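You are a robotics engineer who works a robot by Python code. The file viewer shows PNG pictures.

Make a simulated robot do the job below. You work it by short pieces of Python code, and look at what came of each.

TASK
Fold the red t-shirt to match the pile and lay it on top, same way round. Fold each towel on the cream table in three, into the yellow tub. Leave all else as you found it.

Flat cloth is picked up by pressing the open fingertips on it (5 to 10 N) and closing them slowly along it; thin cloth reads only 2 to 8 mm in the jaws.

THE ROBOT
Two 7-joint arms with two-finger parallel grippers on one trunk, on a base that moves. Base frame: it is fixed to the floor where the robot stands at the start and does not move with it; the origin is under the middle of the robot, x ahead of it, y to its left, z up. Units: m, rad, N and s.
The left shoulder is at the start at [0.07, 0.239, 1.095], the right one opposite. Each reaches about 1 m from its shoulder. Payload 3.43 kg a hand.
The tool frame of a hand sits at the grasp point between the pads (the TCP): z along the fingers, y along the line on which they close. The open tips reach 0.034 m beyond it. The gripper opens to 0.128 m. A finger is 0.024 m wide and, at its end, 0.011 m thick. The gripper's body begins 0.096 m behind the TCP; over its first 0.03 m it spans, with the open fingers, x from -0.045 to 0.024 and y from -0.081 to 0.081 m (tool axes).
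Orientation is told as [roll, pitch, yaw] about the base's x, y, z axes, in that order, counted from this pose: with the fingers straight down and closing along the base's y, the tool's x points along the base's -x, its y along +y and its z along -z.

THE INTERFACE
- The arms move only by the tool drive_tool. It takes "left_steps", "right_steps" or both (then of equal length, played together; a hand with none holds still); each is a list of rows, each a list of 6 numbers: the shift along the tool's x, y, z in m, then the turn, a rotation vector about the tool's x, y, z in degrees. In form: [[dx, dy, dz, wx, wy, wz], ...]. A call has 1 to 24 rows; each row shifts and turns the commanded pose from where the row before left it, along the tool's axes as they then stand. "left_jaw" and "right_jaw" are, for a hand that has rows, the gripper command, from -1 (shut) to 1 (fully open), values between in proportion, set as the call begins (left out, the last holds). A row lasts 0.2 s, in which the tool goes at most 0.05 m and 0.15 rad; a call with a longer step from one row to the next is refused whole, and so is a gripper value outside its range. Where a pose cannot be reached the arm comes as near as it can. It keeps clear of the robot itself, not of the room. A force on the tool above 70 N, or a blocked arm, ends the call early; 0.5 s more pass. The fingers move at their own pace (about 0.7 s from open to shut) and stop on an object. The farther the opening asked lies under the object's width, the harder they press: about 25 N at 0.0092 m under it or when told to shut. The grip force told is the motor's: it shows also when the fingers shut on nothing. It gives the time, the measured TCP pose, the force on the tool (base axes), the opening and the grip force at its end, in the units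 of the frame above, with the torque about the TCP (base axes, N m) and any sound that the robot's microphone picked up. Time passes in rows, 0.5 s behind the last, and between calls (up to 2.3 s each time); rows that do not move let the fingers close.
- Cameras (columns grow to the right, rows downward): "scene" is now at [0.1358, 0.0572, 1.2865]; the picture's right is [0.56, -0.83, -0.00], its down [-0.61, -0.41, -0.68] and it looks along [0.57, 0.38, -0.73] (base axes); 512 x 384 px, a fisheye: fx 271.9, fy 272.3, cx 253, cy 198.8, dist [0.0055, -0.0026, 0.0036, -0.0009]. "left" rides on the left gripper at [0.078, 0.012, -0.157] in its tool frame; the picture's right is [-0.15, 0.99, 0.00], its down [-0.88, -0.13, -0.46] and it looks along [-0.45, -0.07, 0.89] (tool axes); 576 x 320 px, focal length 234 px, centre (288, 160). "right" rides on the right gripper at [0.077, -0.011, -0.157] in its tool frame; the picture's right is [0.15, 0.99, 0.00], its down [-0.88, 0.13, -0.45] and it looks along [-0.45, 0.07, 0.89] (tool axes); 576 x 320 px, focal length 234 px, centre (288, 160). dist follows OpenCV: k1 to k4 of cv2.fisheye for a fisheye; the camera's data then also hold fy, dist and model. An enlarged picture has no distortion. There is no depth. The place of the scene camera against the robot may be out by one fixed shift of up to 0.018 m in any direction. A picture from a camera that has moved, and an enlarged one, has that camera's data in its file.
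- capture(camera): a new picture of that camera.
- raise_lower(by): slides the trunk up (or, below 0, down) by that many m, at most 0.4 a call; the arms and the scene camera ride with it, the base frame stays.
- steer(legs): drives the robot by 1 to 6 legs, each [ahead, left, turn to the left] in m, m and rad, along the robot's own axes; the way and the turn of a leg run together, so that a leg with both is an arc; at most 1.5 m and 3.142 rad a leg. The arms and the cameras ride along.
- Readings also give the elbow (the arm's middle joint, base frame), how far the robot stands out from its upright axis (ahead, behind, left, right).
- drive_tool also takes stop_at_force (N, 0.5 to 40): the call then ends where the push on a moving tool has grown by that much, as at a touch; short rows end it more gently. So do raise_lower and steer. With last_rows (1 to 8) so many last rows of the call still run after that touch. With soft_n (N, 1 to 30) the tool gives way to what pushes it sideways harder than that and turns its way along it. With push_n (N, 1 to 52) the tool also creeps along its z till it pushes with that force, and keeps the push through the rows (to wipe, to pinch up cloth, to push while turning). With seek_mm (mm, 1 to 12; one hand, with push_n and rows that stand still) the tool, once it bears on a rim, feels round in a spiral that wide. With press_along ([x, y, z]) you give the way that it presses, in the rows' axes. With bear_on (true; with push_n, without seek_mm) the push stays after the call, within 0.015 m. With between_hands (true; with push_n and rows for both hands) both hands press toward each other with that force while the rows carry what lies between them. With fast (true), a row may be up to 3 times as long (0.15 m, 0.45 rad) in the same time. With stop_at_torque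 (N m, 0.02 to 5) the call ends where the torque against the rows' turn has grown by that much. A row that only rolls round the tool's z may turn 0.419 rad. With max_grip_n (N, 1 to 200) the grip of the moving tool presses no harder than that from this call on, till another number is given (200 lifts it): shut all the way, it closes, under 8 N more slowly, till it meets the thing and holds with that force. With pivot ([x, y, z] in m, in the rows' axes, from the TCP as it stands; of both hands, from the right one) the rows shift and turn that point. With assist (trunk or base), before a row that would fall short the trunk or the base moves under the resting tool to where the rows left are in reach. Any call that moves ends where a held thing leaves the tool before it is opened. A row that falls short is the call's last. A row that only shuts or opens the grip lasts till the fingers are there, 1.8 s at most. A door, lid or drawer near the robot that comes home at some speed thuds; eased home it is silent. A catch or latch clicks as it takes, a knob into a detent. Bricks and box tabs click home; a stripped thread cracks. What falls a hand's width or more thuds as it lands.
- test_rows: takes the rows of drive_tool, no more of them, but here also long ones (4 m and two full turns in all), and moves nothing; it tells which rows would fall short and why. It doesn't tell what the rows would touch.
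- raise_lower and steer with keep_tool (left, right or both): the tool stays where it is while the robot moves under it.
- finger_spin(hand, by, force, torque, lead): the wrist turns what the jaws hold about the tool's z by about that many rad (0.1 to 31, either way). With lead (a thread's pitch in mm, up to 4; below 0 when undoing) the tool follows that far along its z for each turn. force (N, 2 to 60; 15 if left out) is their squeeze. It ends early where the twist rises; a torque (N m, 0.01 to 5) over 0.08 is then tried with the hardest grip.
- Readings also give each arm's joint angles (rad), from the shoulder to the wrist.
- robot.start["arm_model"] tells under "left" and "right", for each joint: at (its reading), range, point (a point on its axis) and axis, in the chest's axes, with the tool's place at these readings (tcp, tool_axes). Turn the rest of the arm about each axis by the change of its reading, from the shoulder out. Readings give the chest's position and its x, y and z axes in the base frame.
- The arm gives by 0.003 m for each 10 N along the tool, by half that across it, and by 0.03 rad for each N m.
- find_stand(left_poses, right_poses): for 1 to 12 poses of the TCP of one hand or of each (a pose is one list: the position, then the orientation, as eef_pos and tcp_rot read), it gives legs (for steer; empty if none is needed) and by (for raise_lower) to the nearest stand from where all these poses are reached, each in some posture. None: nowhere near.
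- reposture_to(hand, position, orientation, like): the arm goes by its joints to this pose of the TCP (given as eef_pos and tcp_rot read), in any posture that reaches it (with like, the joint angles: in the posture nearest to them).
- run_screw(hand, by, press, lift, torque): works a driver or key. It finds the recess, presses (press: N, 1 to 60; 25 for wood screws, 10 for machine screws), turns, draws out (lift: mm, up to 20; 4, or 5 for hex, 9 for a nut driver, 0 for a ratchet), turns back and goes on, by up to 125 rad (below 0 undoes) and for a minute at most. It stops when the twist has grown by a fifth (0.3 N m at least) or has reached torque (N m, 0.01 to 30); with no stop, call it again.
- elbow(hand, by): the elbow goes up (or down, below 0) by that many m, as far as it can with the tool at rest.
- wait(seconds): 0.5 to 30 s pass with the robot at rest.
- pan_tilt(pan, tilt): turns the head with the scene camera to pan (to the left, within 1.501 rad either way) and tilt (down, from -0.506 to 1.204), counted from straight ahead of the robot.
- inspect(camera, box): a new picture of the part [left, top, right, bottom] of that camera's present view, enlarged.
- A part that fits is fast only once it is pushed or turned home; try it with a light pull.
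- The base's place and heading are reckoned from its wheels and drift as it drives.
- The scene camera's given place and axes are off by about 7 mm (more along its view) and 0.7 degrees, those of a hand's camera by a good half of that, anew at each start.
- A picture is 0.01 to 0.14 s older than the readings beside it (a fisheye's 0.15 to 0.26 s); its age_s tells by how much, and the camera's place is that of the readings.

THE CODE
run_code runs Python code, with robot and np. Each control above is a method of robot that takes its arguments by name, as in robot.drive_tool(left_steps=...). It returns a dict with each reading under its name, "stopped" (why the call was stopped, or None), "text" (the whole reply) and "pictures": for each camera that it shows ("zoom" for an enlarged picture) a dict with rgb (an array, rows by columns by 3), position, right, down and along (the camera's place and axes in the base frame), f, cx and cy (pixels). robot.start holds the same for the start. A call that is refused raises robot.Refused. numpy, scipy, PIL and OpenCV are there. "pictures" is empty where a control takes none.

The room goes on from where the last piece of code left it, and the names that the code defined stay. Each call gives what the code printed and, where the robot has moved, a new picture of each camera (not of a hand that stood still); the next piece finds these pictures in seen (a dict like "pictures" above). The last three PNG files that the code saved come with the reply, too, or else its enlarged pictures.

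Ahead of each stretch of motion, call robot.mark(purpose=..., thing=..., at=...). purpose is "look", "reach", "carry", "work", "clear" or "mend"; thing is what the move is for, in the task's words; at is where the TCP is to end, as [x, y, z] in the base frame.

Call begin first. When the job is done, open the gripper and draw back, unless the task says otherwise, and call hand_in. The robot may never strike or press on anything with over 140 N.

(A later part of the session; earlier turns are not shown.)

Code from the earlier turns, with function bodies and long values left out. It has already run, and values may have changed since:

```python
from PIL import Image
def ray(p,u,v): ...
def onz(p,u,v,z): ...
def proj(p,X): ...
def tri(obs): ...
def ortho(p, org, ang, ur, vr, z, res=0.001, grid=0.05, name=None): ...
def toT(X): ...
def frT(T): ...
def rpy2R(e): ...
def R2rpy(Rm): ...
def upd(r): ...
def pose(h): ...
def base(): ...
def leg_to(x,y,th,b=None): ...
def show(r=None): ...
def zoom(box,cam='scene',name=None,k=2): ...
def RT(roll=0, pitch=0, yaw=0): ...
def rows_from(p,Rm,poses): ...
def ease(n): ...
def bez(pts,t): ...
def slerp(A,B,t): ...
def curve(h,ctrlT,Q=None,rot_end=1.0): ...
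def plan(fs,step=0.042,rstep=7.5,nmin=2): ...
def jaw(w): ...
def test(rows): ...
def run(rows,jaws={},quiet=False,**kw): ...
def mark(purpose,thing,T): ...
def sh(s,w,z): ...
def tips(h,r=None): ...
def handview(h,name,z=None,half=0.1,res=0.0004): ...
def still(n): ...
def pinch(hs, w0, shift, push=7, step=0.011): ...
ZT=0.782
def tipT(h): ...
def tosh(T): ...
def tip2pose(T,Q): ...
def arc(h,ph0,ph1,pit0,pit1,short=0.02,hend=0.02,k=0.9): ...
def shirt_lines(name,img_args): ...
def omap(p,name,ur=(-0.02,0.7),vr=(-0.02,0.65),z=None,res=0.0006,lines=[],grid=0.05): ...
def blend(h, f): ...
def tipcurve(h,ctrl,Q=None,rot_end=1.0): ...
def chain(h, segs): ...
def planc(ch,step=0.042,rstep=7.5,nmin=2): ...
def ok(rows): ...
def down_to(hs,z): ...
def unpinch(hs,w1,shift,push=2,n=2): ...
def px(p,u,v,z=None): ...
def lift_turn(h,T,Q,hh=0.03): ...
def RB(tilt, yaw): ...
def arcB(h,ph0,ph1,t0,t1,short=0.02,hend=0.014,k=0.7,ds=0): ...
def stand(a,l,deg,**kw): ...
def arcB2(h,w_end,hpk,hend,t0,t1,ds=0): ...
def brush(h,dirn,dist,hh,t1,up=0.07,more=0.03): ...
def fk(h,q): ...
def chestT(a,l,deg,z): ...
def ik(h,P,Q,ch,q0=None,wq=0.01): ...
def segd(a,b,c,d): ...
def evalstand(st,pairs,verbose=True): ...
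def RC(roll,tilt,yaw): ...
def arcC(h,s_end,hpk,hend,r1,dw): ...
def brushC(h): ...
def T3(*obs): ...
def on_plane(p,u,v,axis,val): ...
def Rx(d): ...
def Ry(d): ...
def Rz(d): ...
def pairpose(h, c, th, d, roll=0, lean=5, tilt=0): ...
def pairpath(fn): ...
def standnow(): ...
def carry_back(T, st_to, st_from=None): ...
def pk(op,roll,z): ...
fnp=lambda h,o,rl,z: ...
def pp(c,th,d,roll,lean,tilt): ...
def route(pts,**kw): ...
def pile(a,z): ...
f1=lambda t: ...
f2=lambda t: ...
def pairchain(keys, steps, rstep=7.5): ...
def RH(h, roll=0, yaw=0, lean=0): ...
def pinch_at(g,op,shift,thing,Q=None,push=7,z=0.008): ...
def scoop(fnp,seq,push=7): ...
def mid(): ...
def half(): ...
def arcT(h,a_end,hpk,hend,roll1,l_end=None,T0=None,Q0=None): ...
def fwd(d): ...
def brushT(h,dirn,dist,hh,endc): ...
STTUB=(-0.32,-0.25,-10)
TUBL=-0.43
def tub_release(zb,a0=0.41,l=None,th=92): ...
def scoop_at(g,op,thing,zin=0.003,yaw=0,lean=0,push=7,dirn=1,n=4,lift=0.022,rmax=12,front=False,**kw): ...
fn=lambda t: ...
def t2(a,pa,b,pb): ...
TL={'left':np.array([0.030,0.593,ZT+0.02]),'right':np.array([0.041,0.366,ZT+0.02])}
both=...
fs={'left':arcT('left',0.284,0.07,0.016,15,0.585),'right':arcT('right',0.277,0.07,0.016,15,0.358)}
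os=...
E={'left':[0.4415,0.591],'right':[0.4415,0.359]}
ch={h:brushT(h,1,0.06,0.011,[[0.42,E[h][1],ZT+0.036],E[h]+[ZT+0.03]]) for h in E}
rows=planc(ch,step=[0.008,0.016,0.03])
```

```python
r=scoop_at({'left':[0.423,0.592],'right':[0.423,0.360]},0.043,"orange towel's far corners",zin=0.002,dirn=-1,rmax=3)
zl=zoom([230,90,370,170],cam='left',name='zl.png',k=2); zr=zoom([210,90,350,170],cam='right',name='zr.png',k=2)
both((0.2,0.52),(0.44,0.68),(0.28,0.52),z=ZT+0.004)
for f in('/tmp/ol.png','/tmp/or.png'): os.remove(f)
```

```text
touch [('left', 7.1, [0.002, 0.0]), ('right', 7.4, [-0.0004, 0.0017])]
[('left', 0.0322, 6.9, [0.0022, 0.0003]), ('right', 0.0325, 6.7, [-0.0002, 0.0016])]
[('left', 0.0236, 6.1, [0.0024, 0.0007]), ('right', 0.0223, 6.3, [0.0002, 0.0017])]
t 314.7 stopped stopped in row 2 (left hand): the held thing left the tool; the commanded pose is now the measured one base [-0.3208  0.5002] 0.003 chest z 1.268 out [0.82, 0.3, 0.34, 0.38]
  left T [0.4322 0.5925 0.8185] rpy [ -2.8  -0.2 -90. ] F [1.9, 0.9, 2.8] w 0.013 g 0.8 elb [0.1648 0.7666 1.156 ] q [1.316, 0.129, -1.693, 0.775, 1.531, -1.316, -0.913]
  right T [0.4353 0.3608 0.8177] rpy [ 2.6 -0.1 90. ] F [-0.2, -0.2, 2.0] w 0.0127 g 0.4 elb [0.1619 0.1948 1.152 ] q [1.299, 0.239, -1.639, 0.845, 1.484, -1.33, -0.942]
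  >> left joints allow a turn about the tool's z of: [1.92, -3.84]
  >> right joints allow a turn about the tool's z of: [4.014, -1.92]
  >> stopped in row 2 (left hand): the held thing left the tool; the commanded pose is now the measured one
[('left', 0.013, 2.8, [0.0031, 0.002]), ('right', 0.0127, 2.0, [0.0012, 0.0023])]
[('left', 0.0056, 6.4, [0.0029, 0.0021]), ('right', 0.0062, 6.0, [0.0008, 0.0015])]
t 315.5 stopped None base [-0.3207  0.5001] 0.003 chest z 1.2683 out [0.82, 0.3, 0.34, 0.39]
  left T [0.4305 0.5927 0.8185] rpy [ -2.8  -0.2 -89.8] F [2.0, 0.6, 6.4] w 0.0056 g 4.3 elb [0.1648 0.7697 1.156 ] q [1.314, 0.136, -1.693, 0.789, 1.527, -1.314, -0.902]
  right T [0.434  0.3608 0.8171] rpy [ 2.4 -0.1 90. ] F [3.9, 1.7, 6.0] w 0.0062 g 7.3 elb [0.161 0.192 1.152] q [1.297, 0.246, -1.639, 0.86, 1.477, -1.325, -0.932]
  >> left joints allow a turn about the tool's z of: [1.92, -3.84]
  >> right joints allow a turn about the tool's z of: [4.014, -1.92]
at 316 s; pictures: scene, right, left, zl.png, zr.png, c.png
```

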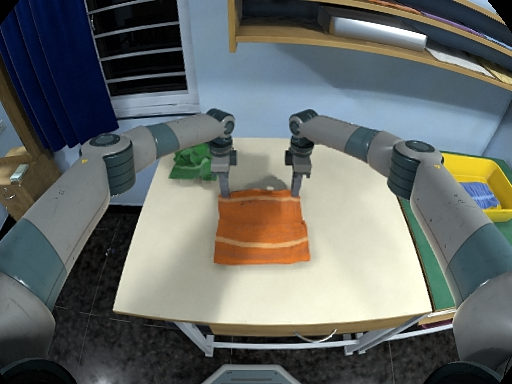

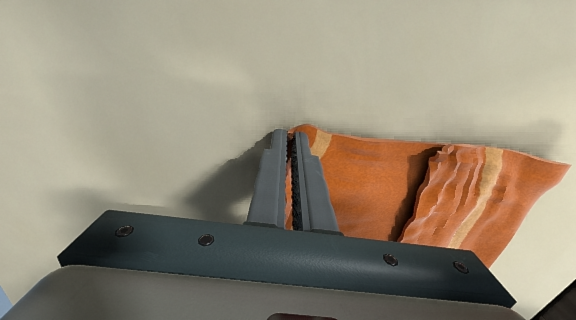

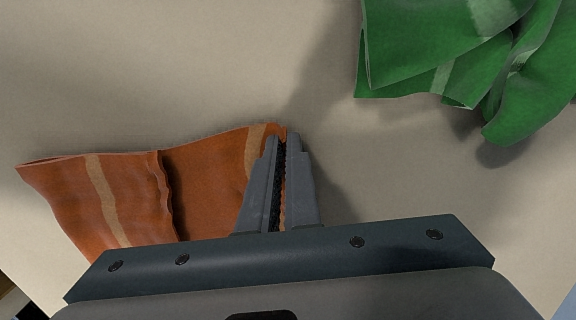

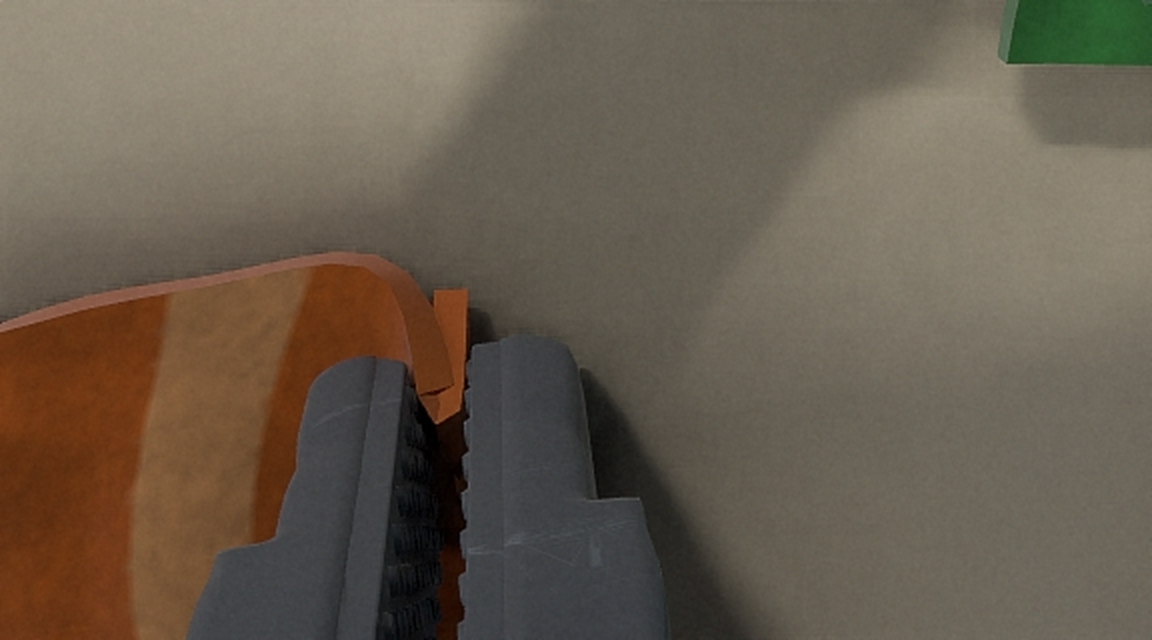

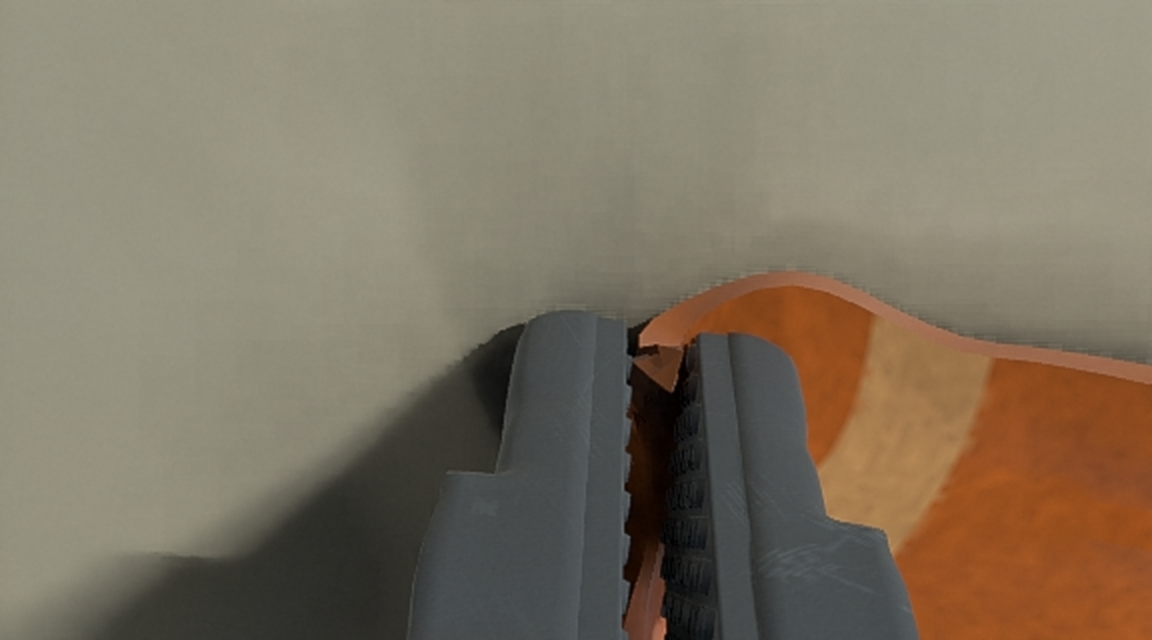

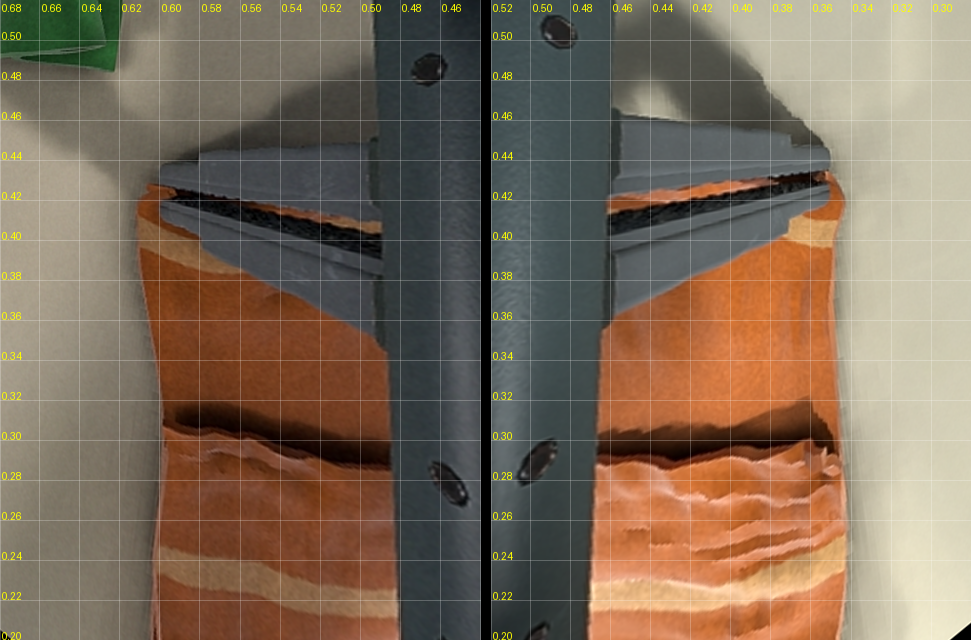

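```python
fs={'left':arcT('left',0.203,0.075,0.022,-15,0.586),'right':arcT('right',0.200,0.075,0.022,-15,0.360)}
rows=plan(fs,step=0.028)
print(len(rows['left']))
if ok(rows):
    mark("work","orange towel (second fold)",[0.194,0.586,ZT+0.055])
    r=run(rows)
    z=zoom([185,170,335,310],name='z.png',k=2)
    both((0.1,0.40),(0.44,0.68),(0.28,0.52),z=ZT+0.010)
    for f in('/tmp/ol.png','/tmp/or.png'): os.remove(f)
    omap(z,'o.png',ur=(0.1,0.42),vr=(0.26,0.70),res=0.0005,grid=0.02,z=ZT+0.010)
```

```text
18
t 320.4 stopped None base [-0.3207  0.5001] 0.003 chest z 1.2689 out [0.55, 0.3, 0.48, 0.54]
  left T [0.1935 0.5862 0.8346] rpy [ 14.6   0.2 -89.8] F [-0.4, 0.6, 0.9] w 0.0056 g 3.9 elb [0.1304 0.9104 1.16  ] q [1.314, 0.471, -1.869, 2.056, 0.901, -1.36, 0.157]
  right T [0.1889 0.3601 0.8347] rpy [-14.8   0.1  90. ] F [-0.4, 0.2, 1.3] w 0.0043 g 25.1 elb [0.094  0.0331 1.143 ] q [1.234, 0.642, -1.782, 2.131, 0.85, -1.388, 0.049]
  >> left joints allow a turn about the tool's z of: [3.665, -3.665]
  >> right joints allow a turn about the tool's z of: [3.84, -3.491]
at 320 s; pictures: scene, right, left, z.png, c.png, o.png
```

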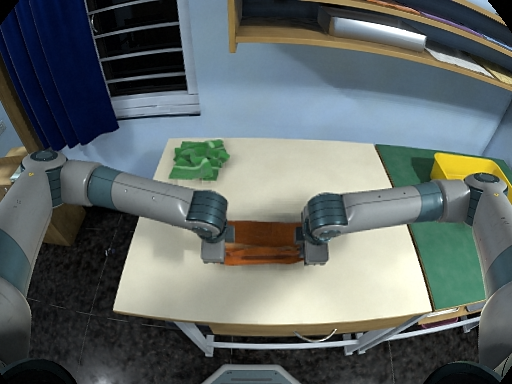

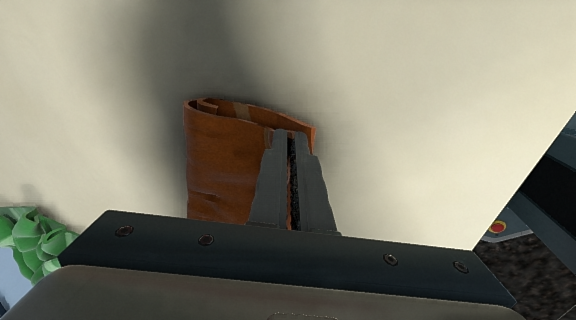

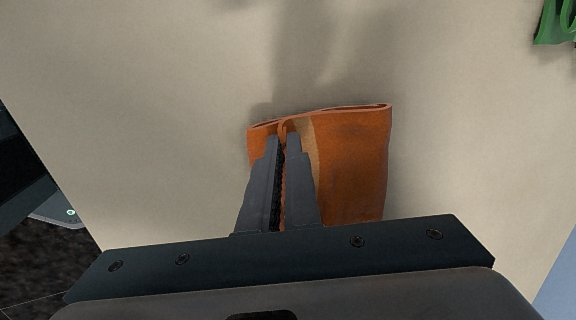

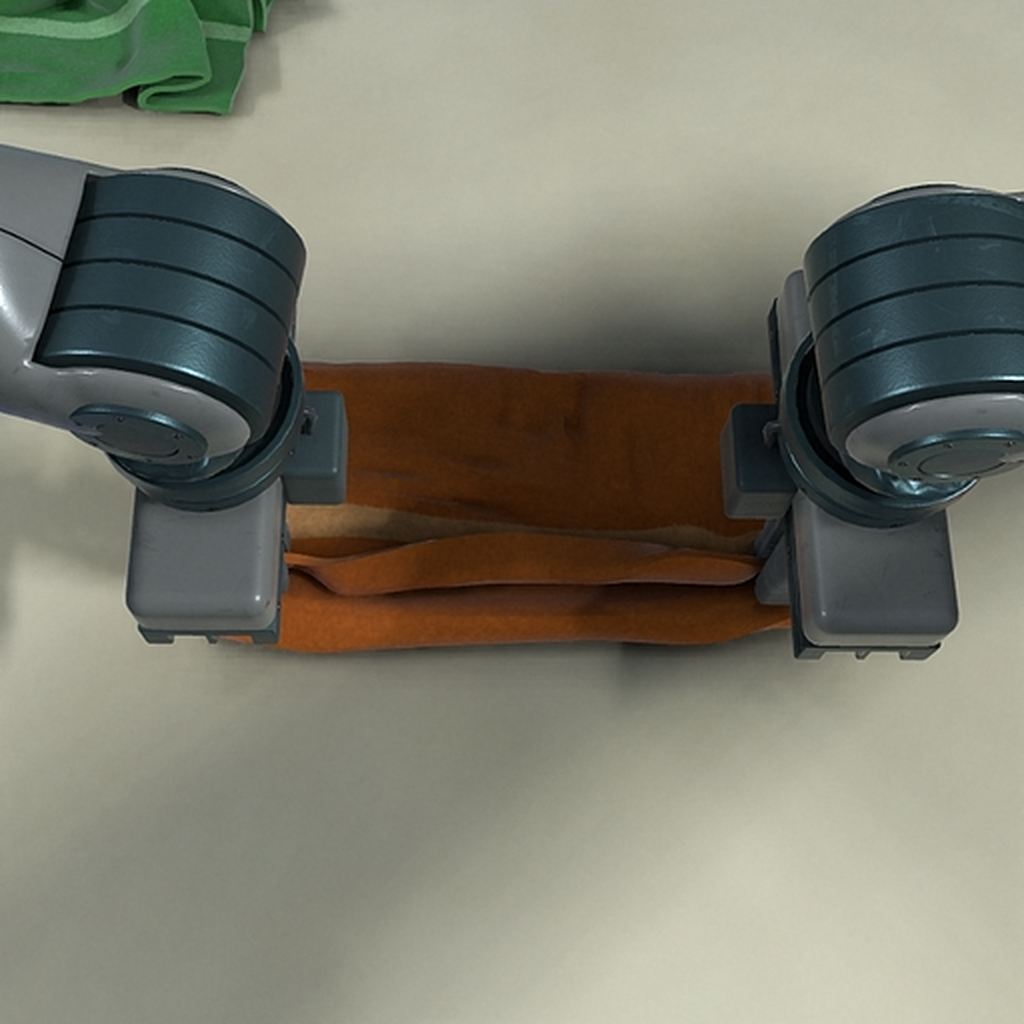

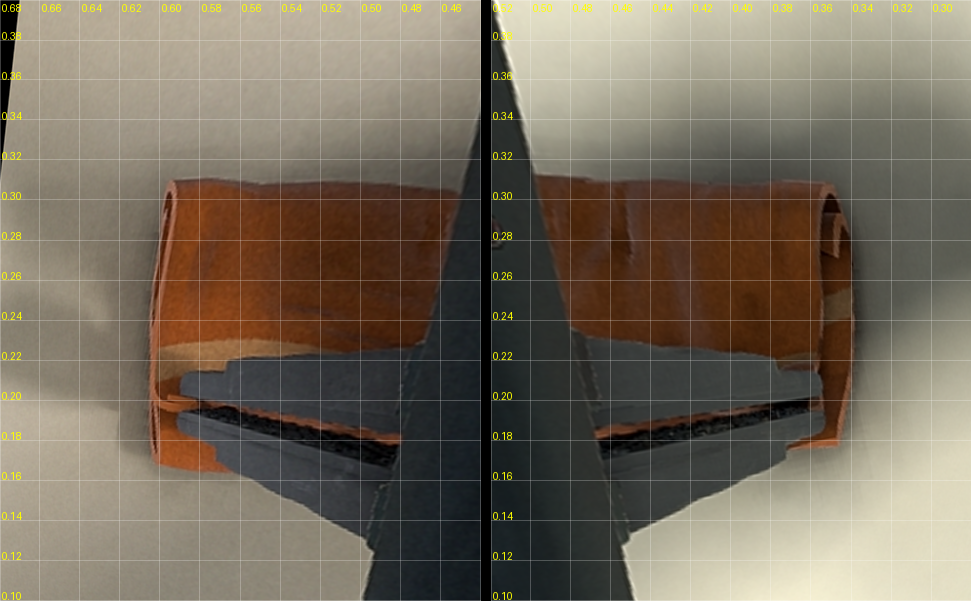

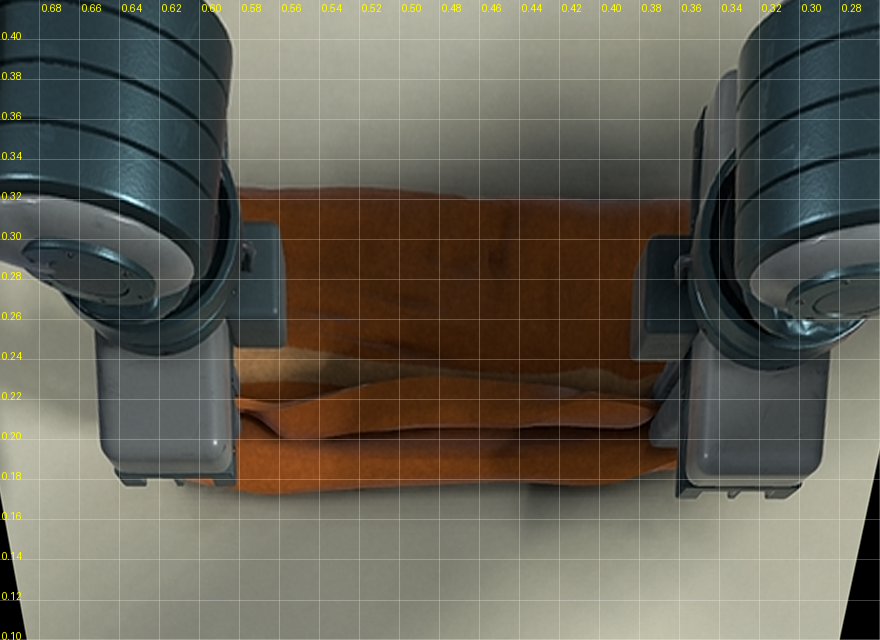

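```python
E={'left':[0.165,0.580],'right':[0.165,0.368]}
ch={h:brushT(h,-1,0.05,0.016,[[0.135,E[h][1],ZT+0.046],E[h]+[ZT+0.046]]) for h in E}
rows=planc(ch,step=[0.008,0.016,0.02])
print(len(rows['left']))
if ok(rows):
    mark("clear","orange towel (let go of the second fold)",[0.165,0.58,ZT+0.08])
    r=run(rows,{'left':0.028,'right':0.028})
    z=zoom([195,190,325,290],name='z.png',k=2)
    both((0.1,0.36),(0.44,0.68),(0.28,0.52),z=ZT+0.010)
    for f in('/tmp/ol.png','/tmp/or.png'): os.remove(f)
    zl=zoom([230,80,420,230],cam='left'); zr=zoom([160,80,350,230],cam='right')
    Image.fromarray(np.vstack([zl['rgb'],zr['rgb']])).resize((1152,1280),Image.LANCZOS).save('zz.png')
```

```text
8
t 322.6 stopped None base [-0.3207  0.5001] 0.003 chest z 1.2677 out [0.55, 0.3, 0.48, 0.54]
  left T [0.165  0.5805 0.8617] rpy [  0.2  -0.1 -90.2] F [-0.9, 0.2, 0.0] w 0.0285 g 0.1 elb [0.1374 0.9091 1.182 ] q [1.372, 0.468, -1.813, 2.016, 1.253, -1.351, 0.024]
  right T [0.165  0.3678 0.8616] rpy [ 0.1 -0.1 89.8] F [-0.7, 0.1, 0.1] w 0.0285 g 0.0 elb [0.1071 0.0403 1.166 ] q [1.302, 0.623, -1.728, 2.072, 1.222, -1.407, -0.068]
  >> left joints allow a turn about the tool's z of: [3.142, -3.316]
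  >> right joints allow a turn about the tool's z of: [3.316, -2.967]
at 323 s; pictures: scene, right, left, z.png, c.png, zz.png
```

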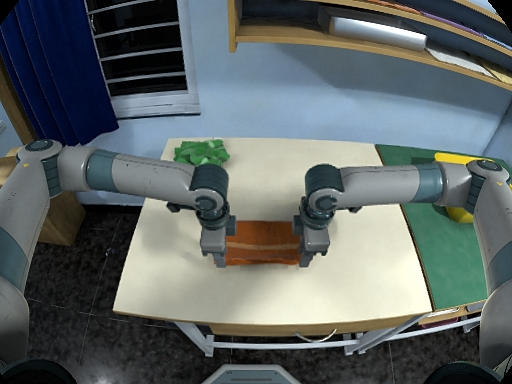

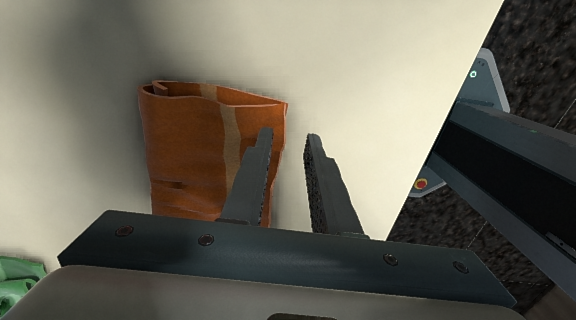

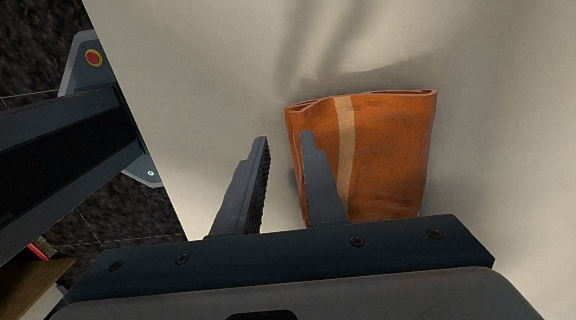

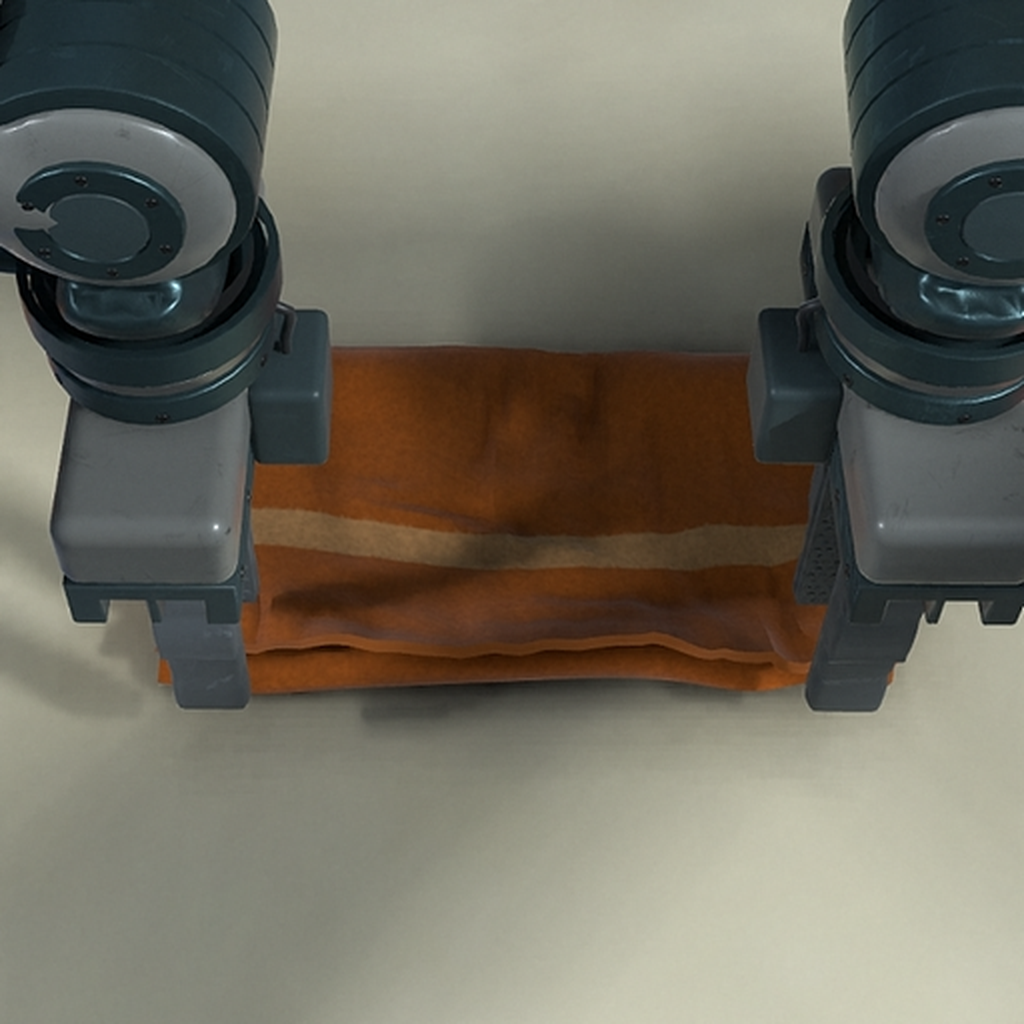

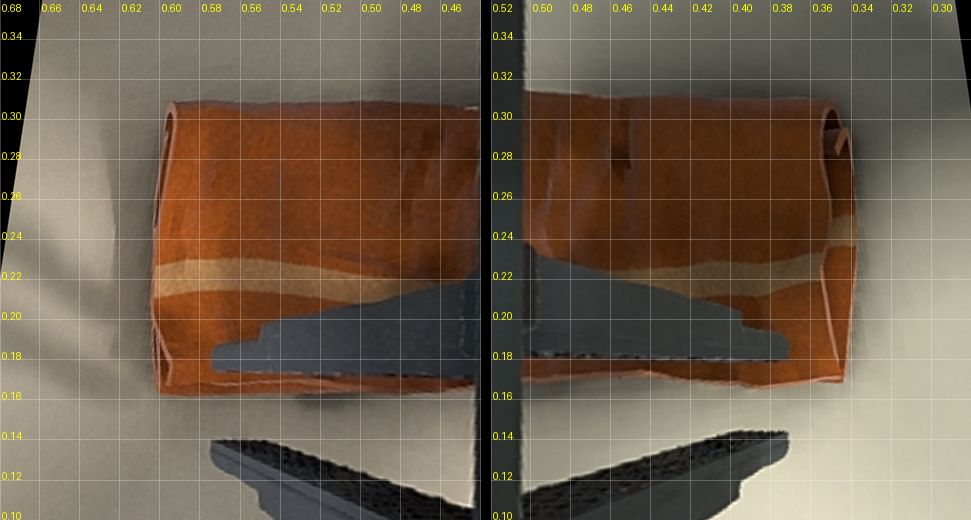

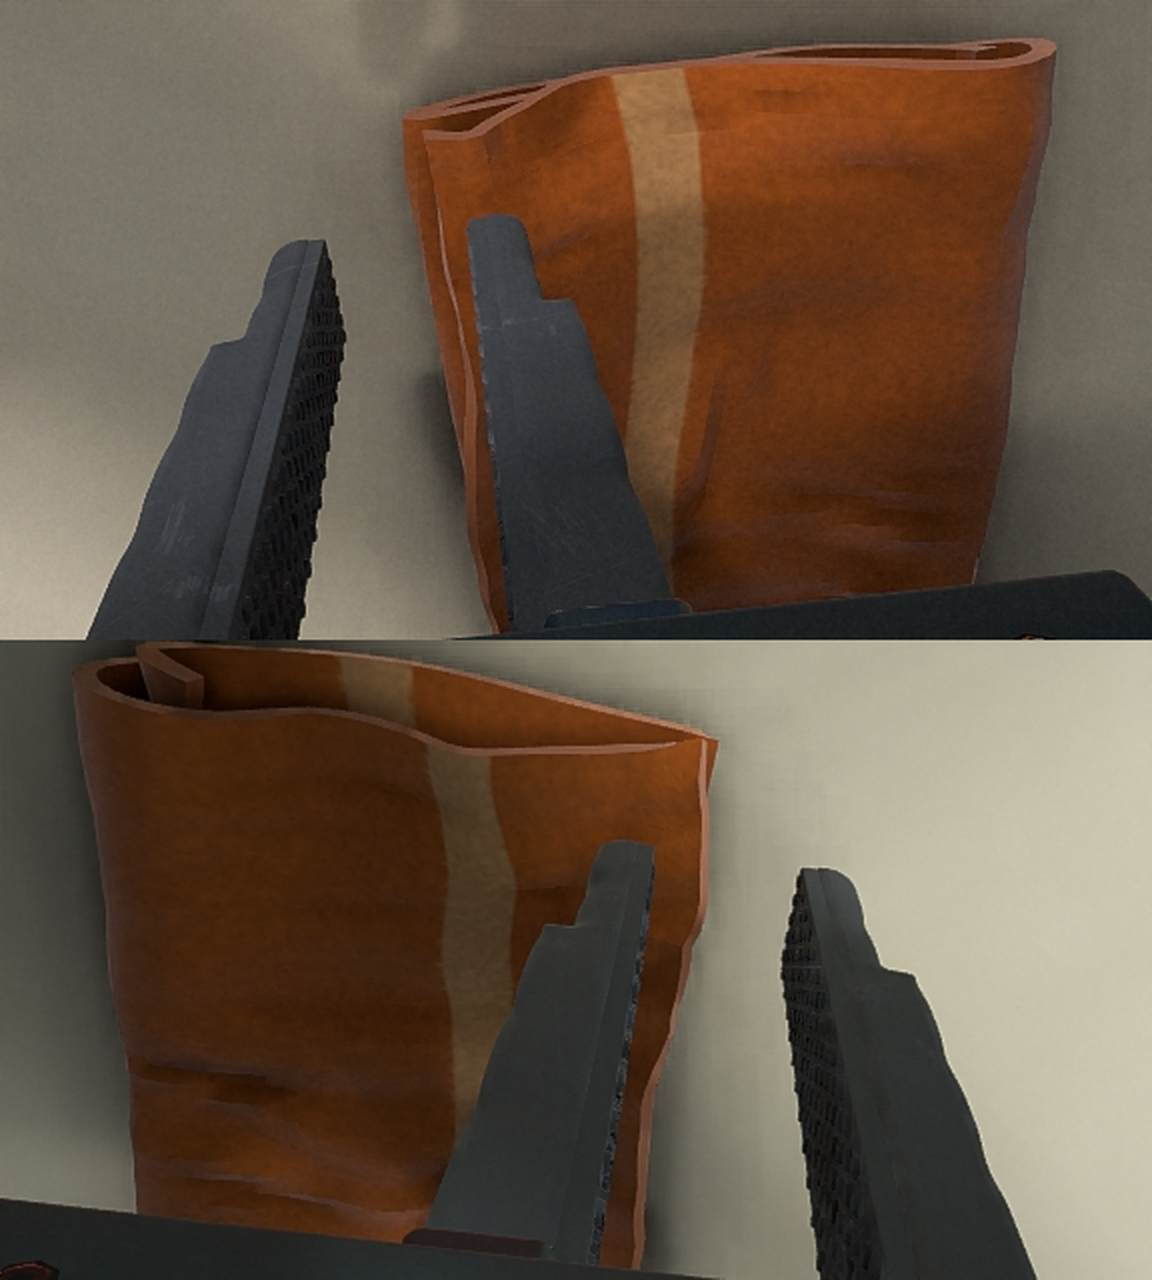

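```python
r=scoop_at({'left':[0.206,0.580],'right':[0.206,0.369]},0.049,"folded orange towel",zin=0.0062,dirn=1,rmax=14,n=5,lift=0.028)
z=zoom([195,190,325,290],name='z.png',k=2)
both((0.1,0.36),(0.44,0.68),(0.28,0.52),z=ZT+0.010)
for f in('/tmp/ol.png','/tmp/or.png'): os.remove(f)
zl=zoom([230,70,430,200],cam='left'); zr=zoom([150,70,350,200],cam='right')
Image.fromarray(np.vstack([zl['rgb'],zr['rgb']])).resize((1152,1280),Image.LANCZOS).save('zz.png')
```

```text
touch [('left', 5.0, [0.0027, 0.0092]), ('right', 4.9, [0.0083, 0.0018])]
[('left', 0.0397, 5.0, [0.0028, 0.0092]), ('right', 0.04, 5.2, [0.0083, 0.002])]
[('left', 0.0304, 5.9, [0.0031, 0.009]), ('right', 0.0307, 5.2, [0.0084, 0.0023])]
t 328.1 stopped stopped in row 2 (left hand): the held thing left the tool; the commanded pose is now the measured one base [-0.3207  0.5001] 0.003 chest z 1.2678 out [0.55, 0.3, 0.47, 0.54]
  left T [0.1866 0.5798 0.8225] rpy [ 10.4   0.1 -90.2] F [-3.0, -0.7, 4.0] w 0.0217 g 0.0 elb [0.1332 0.9031 1.155 ] q [1.309, 0.454, -1.869, 2.009, 0.979, -1.33, 0.112]
  right T [0.1867 0.3691 0.8214] rpy [-10.5  -0.2  90.2] F [-2.8, -1.1, 4.2] w 0.0205 g 0.3 elb [0.1008 0.0435 1.141 ] q [1.237, 0.614, -1.789, 2.07, 0.934, -1.349, 0.005]
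  >> left joints allow a turn about the tool's z of: [3.491, -3.665]
  >> right joints allow a turn about the tool's z of: [3.665, -3.491]
  >> stopped in row 2 (left hand): the held thing left the tool; the commanded pose is now the measured one
[('left', 0.0217, 4.0, [0.0041, 0.01]), ('right', 0.0205, 4.2, [0.0088, 0.0031])]
t 329.4 stopped stopped in row 2 (left hand): the held thing left the tool; the commanded pose is now the measured one base [-0.3207  0.5001] 0.003 chest z 1.2678 out [0.55, 0.3, 0.47, 0.54]
  left T [0.1884 0.58   0.8233] rpy [ 13.1   0.3 -90.5] F [-3.1, -0.6, 4.3] w 0.0143 g 2.8 elb [0.1323 0.9034 1.154 ] q [1.304, 0.452, -1.88, 2.032, 0.918, -1.346, 0.145]
  right T [0.1887 0.3695 0.8222] rpy [-13.4  -0.3  90.4] F [-2.0, -0.2, 2.8] w 0.0139 g 3.9 elb [0.0982 0.0422 1.138 ] q [1.229, 0.618, -1.794, 2.094, 0.866, -1.358, 0.037]
  >> left joints allow a turn about the tool's z of: [3.665, -3.665]
  >> right joints allow a turn about the tool's z of: [3.84, -3.491]
  >> stopped in row 2 (left hand): the held thing left the tool; the commanded pose is now the measured one
[('left', 0.0143, 4.3, [0.0053, 0.0111]), ('right', 0.0139, 2.8, [0.01, 0.0042])]
[('left', 0.0081, 8.4, [0.0073, 0.0117]), ('right', 0.0077, 6.9, [0.0096, 0.0054])]
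t 330.2 stopped None base [-0.3207  0.5001] 0.003 chest z 1.268 out [0.55, 0.3, 0.47, 0.54]
  left T [0.1906 0.5809 0.8246] rpy [ 13.3   0.5 -90.5] F [-1.6, 1.3, 8.4] w 0.0081 g 22.4 elb [0.1332 0.9031 1.155 ] q [1.307, 0.452, -1.878, 2.026, 0.922, -1.346, 0.138]
  right T [0.1898 0.3699 0.8226] rpy [-13.2  -0.4  90.5] F [-4.2, -1.5, 6.9] w 0.0077 g 23.9 elb [0.0992 0.0419 1.139 ] q [1.23, 0.618, -1.792, 2.086, 0.874, -1.353, 0.028]
  >> left joints allow a turn about the tool's z of: [3.491, -3.665]
  >> right joints allow a turn about the tool's z of: [3.84, -3.491]
at 331 s; pictures: scene, right, left, z.png, c.png, zz.png
```

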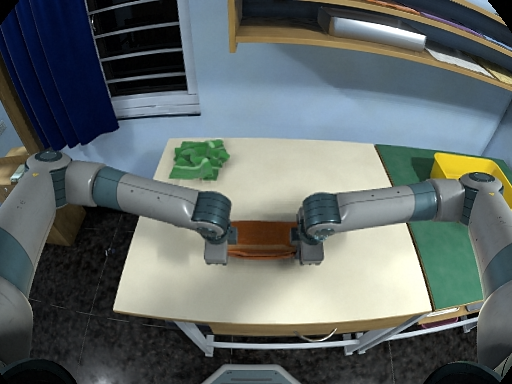

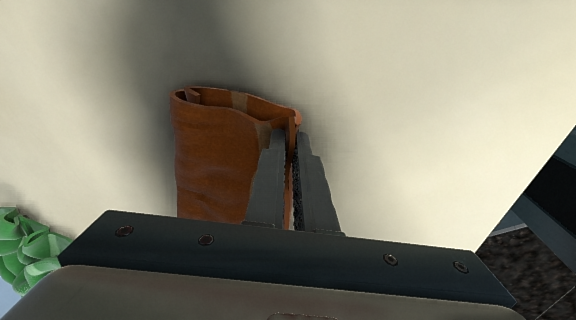

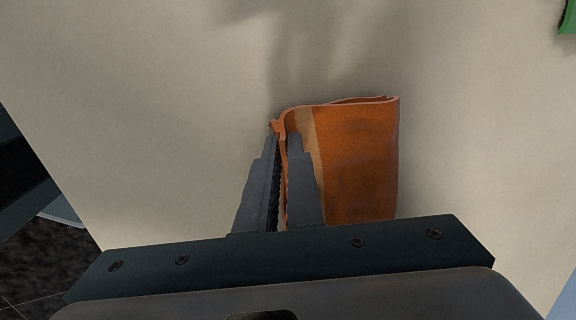

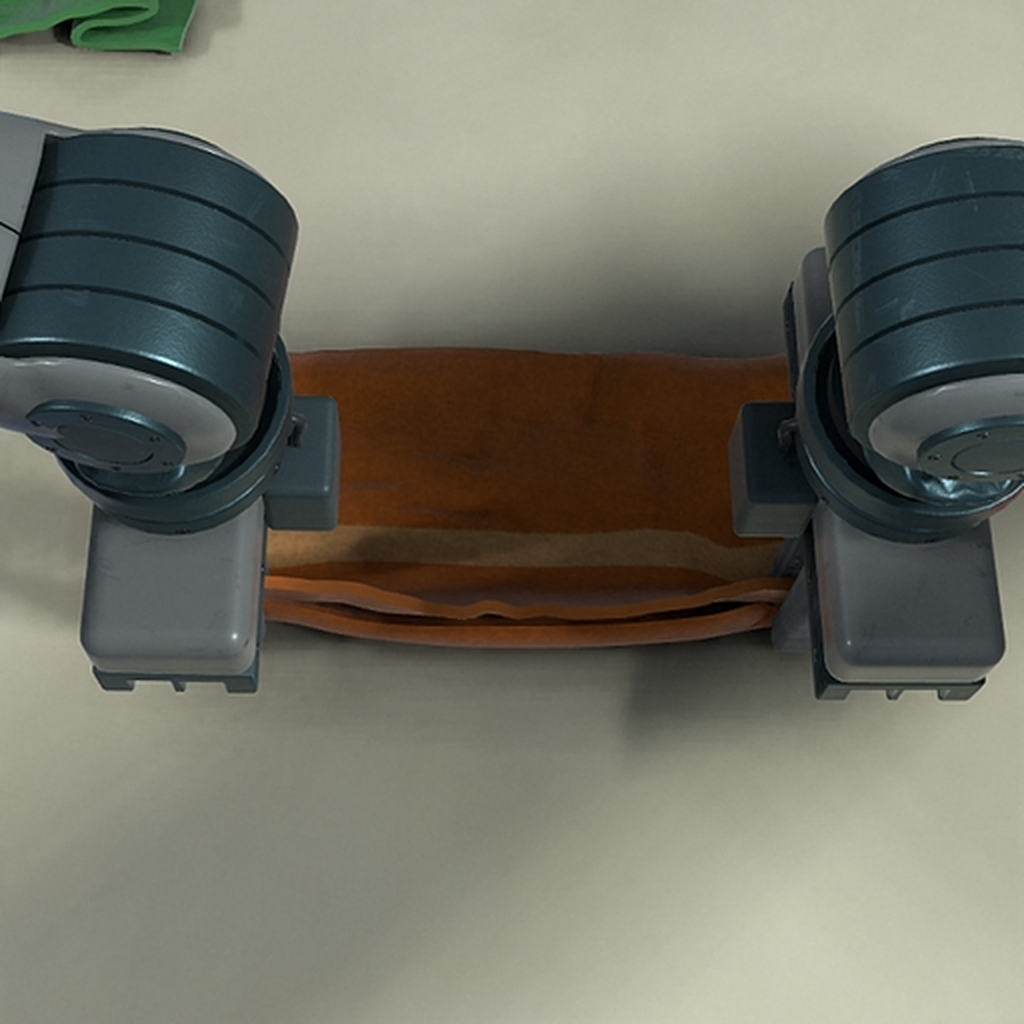

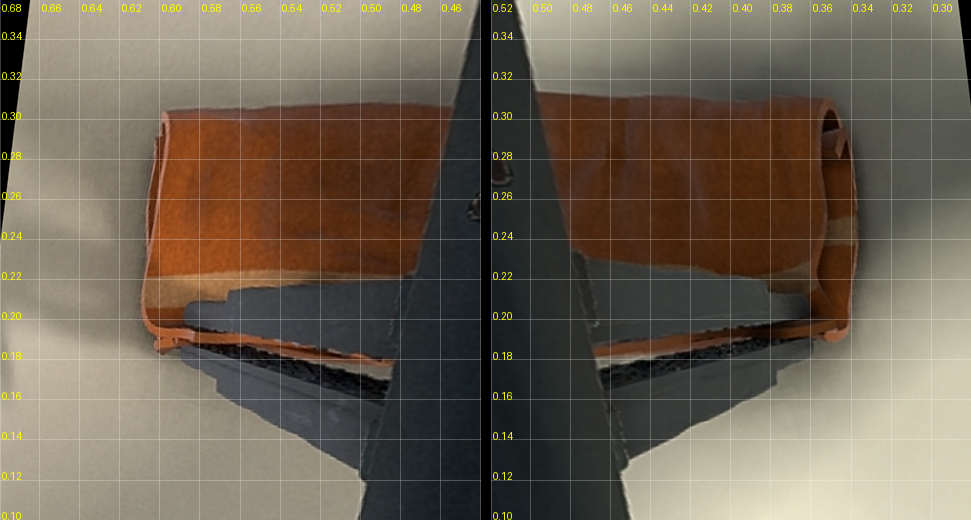

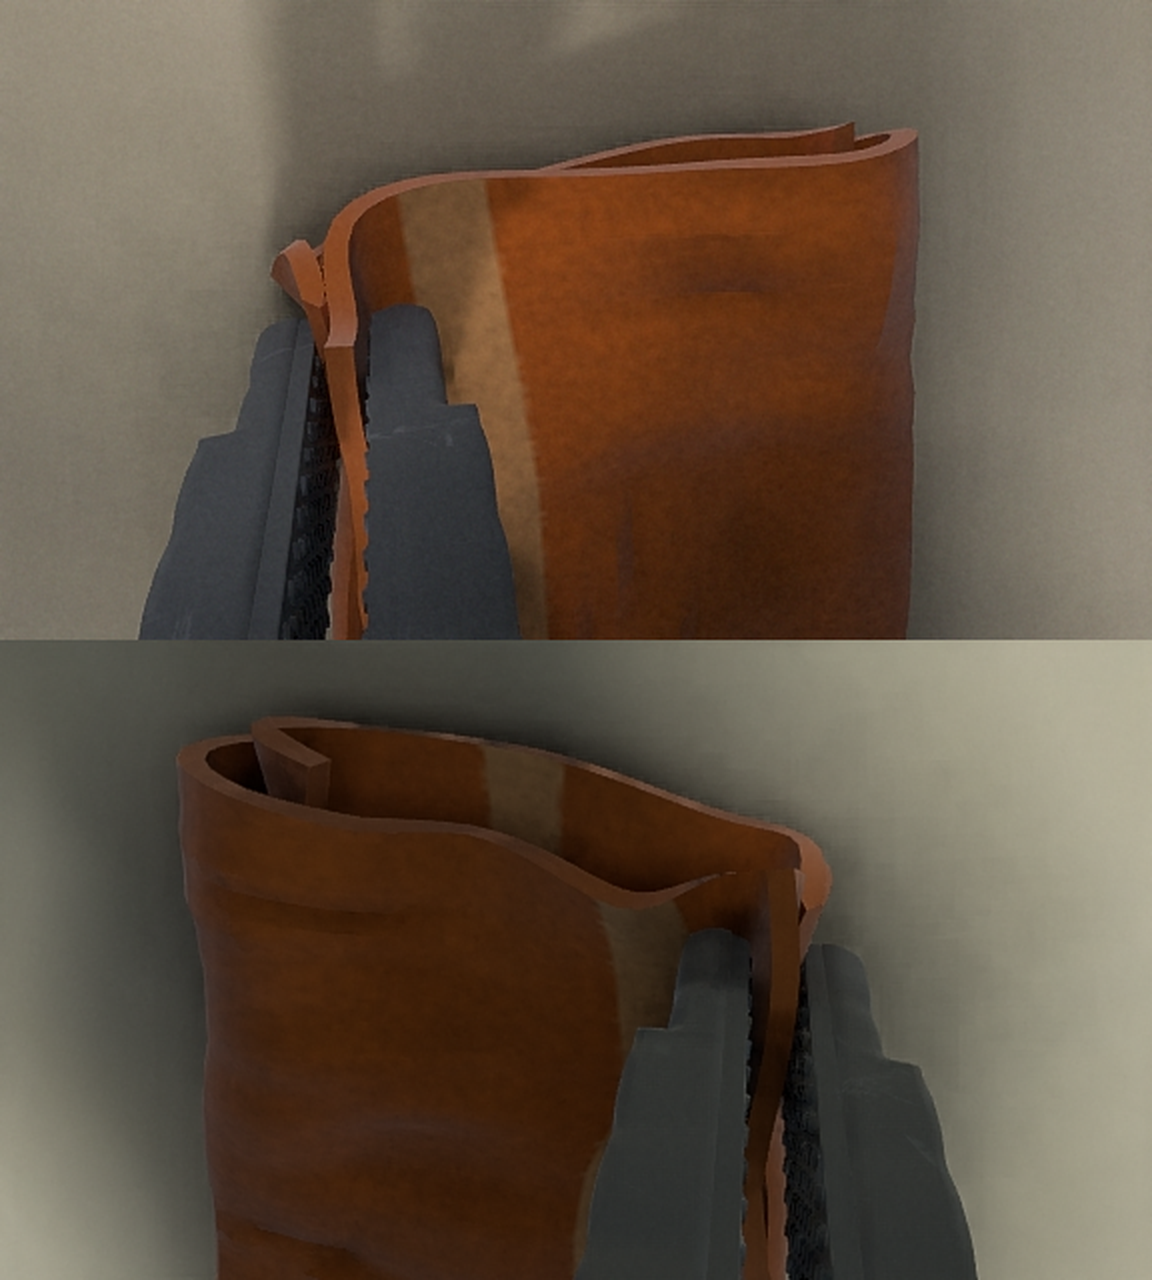

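```python
c0=mid(); d0=half(); C=carry_back([0.42,TUBL,1.05],STTUB); print(c0,d0,C)
ctrl=[c0,c0+[0.04,0,0.07],[0.33,0.46,1.02],C]
th1=92-STTUB[2]+standnow()[2]
fn=lambda t:(bez(ctrl,t),90+(th1-90)*t*t,d0+0.002*t,-13-7*t,0,0)
rows=plan(pairpath(fn),step=0.035)
print(len(rows['left']))
if ok(rows):
    mark("carry","folded orange towel to the yellow tub",[0.41,TUBL+0.105,0.86])
    r=run(rows)
    if not r['stopped'] and r['left_grip_width']>0.004 and r['right_grip_width']>0.004:
        z=zoom([190,100,370,240],name='z0.png',k=2)
        r=route([(-0.335,0.15,-5),STTUB])
        p=robot.capture(camera='scene')['pictures']['scene']
        z=zoom([170,90,350,240],name='z.png',k=2)
        omap(p,'o.png',ur=(0.15,0.70),vr=(-0.75,-0.12),res=0.0007,grid=0.05,z=0.89)
```

```text
[0.198  0.4757 0.7905] 0.10544862055601331 [0.4395 0.4537 1.05  ]
16
t 335.2 stopped None base [-0.3207  0.5001] 0.003 chest z 1.268 out [0.8, 0.3, 0.41, 0.5]
  left T [0.4064 0.5562 1.079 ] rpy [ 19.8  -0.3 -78. ] F [0.2, -0.6, 0.0] w 0.0074 g 20.8 elb [0.1673 0.8418 1.307 ] q [1.669, 0.307, -1.623, 1.51, 1.319, -1.491, -0.15]
  right T [0.4508 0.3459 1.0814] rpy [-20.4  -0.1 101.9] F [-1.4, 1.8, -0.3] w 0.0071 g 22.3 elb [0.1405 0.0764 1.29  ] q [1.627, 0.531, -1.559, 1.468, 1.368, -1.349, -0.813]
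  >> left joints allow a turn about the tool's z of: [2.793, -3.491]
  >> right joints allow a turn about the tool's z of: [3.84, -2.094]
t 340.5 stopped None base [-0.3155 -0.2554] -0.179 chest z 1.2677 out [0.8, 0.3, 0.41, 0.5]
  left T [ 0.4026 -0.3338  1.0788] rpy [ 19.8  -0.2 -88.2] F [0.3, -0.6, 1.2] w 0.0074 g 21.0 elb [ 0.2202 -0.0089  1.311 ] q [1.679, 0.305, -1.639, 1.506, 1.33, -1.484, -0.138]
  right T [ 0.4073 -0.5489  1.081 ] rpy [-20.3   0.1  91.6] F [-0.2, 1.8, -0.1] w 0.0071 g 21.5 elb [ 0.0523 -0.7547  1.29  ] q [1.627, 0.529, -1.56, 1.466, 1.368, -1.351, -0.819]
at 341 s; pictures: scene, right, left, z0.png, z.png, o.png
```

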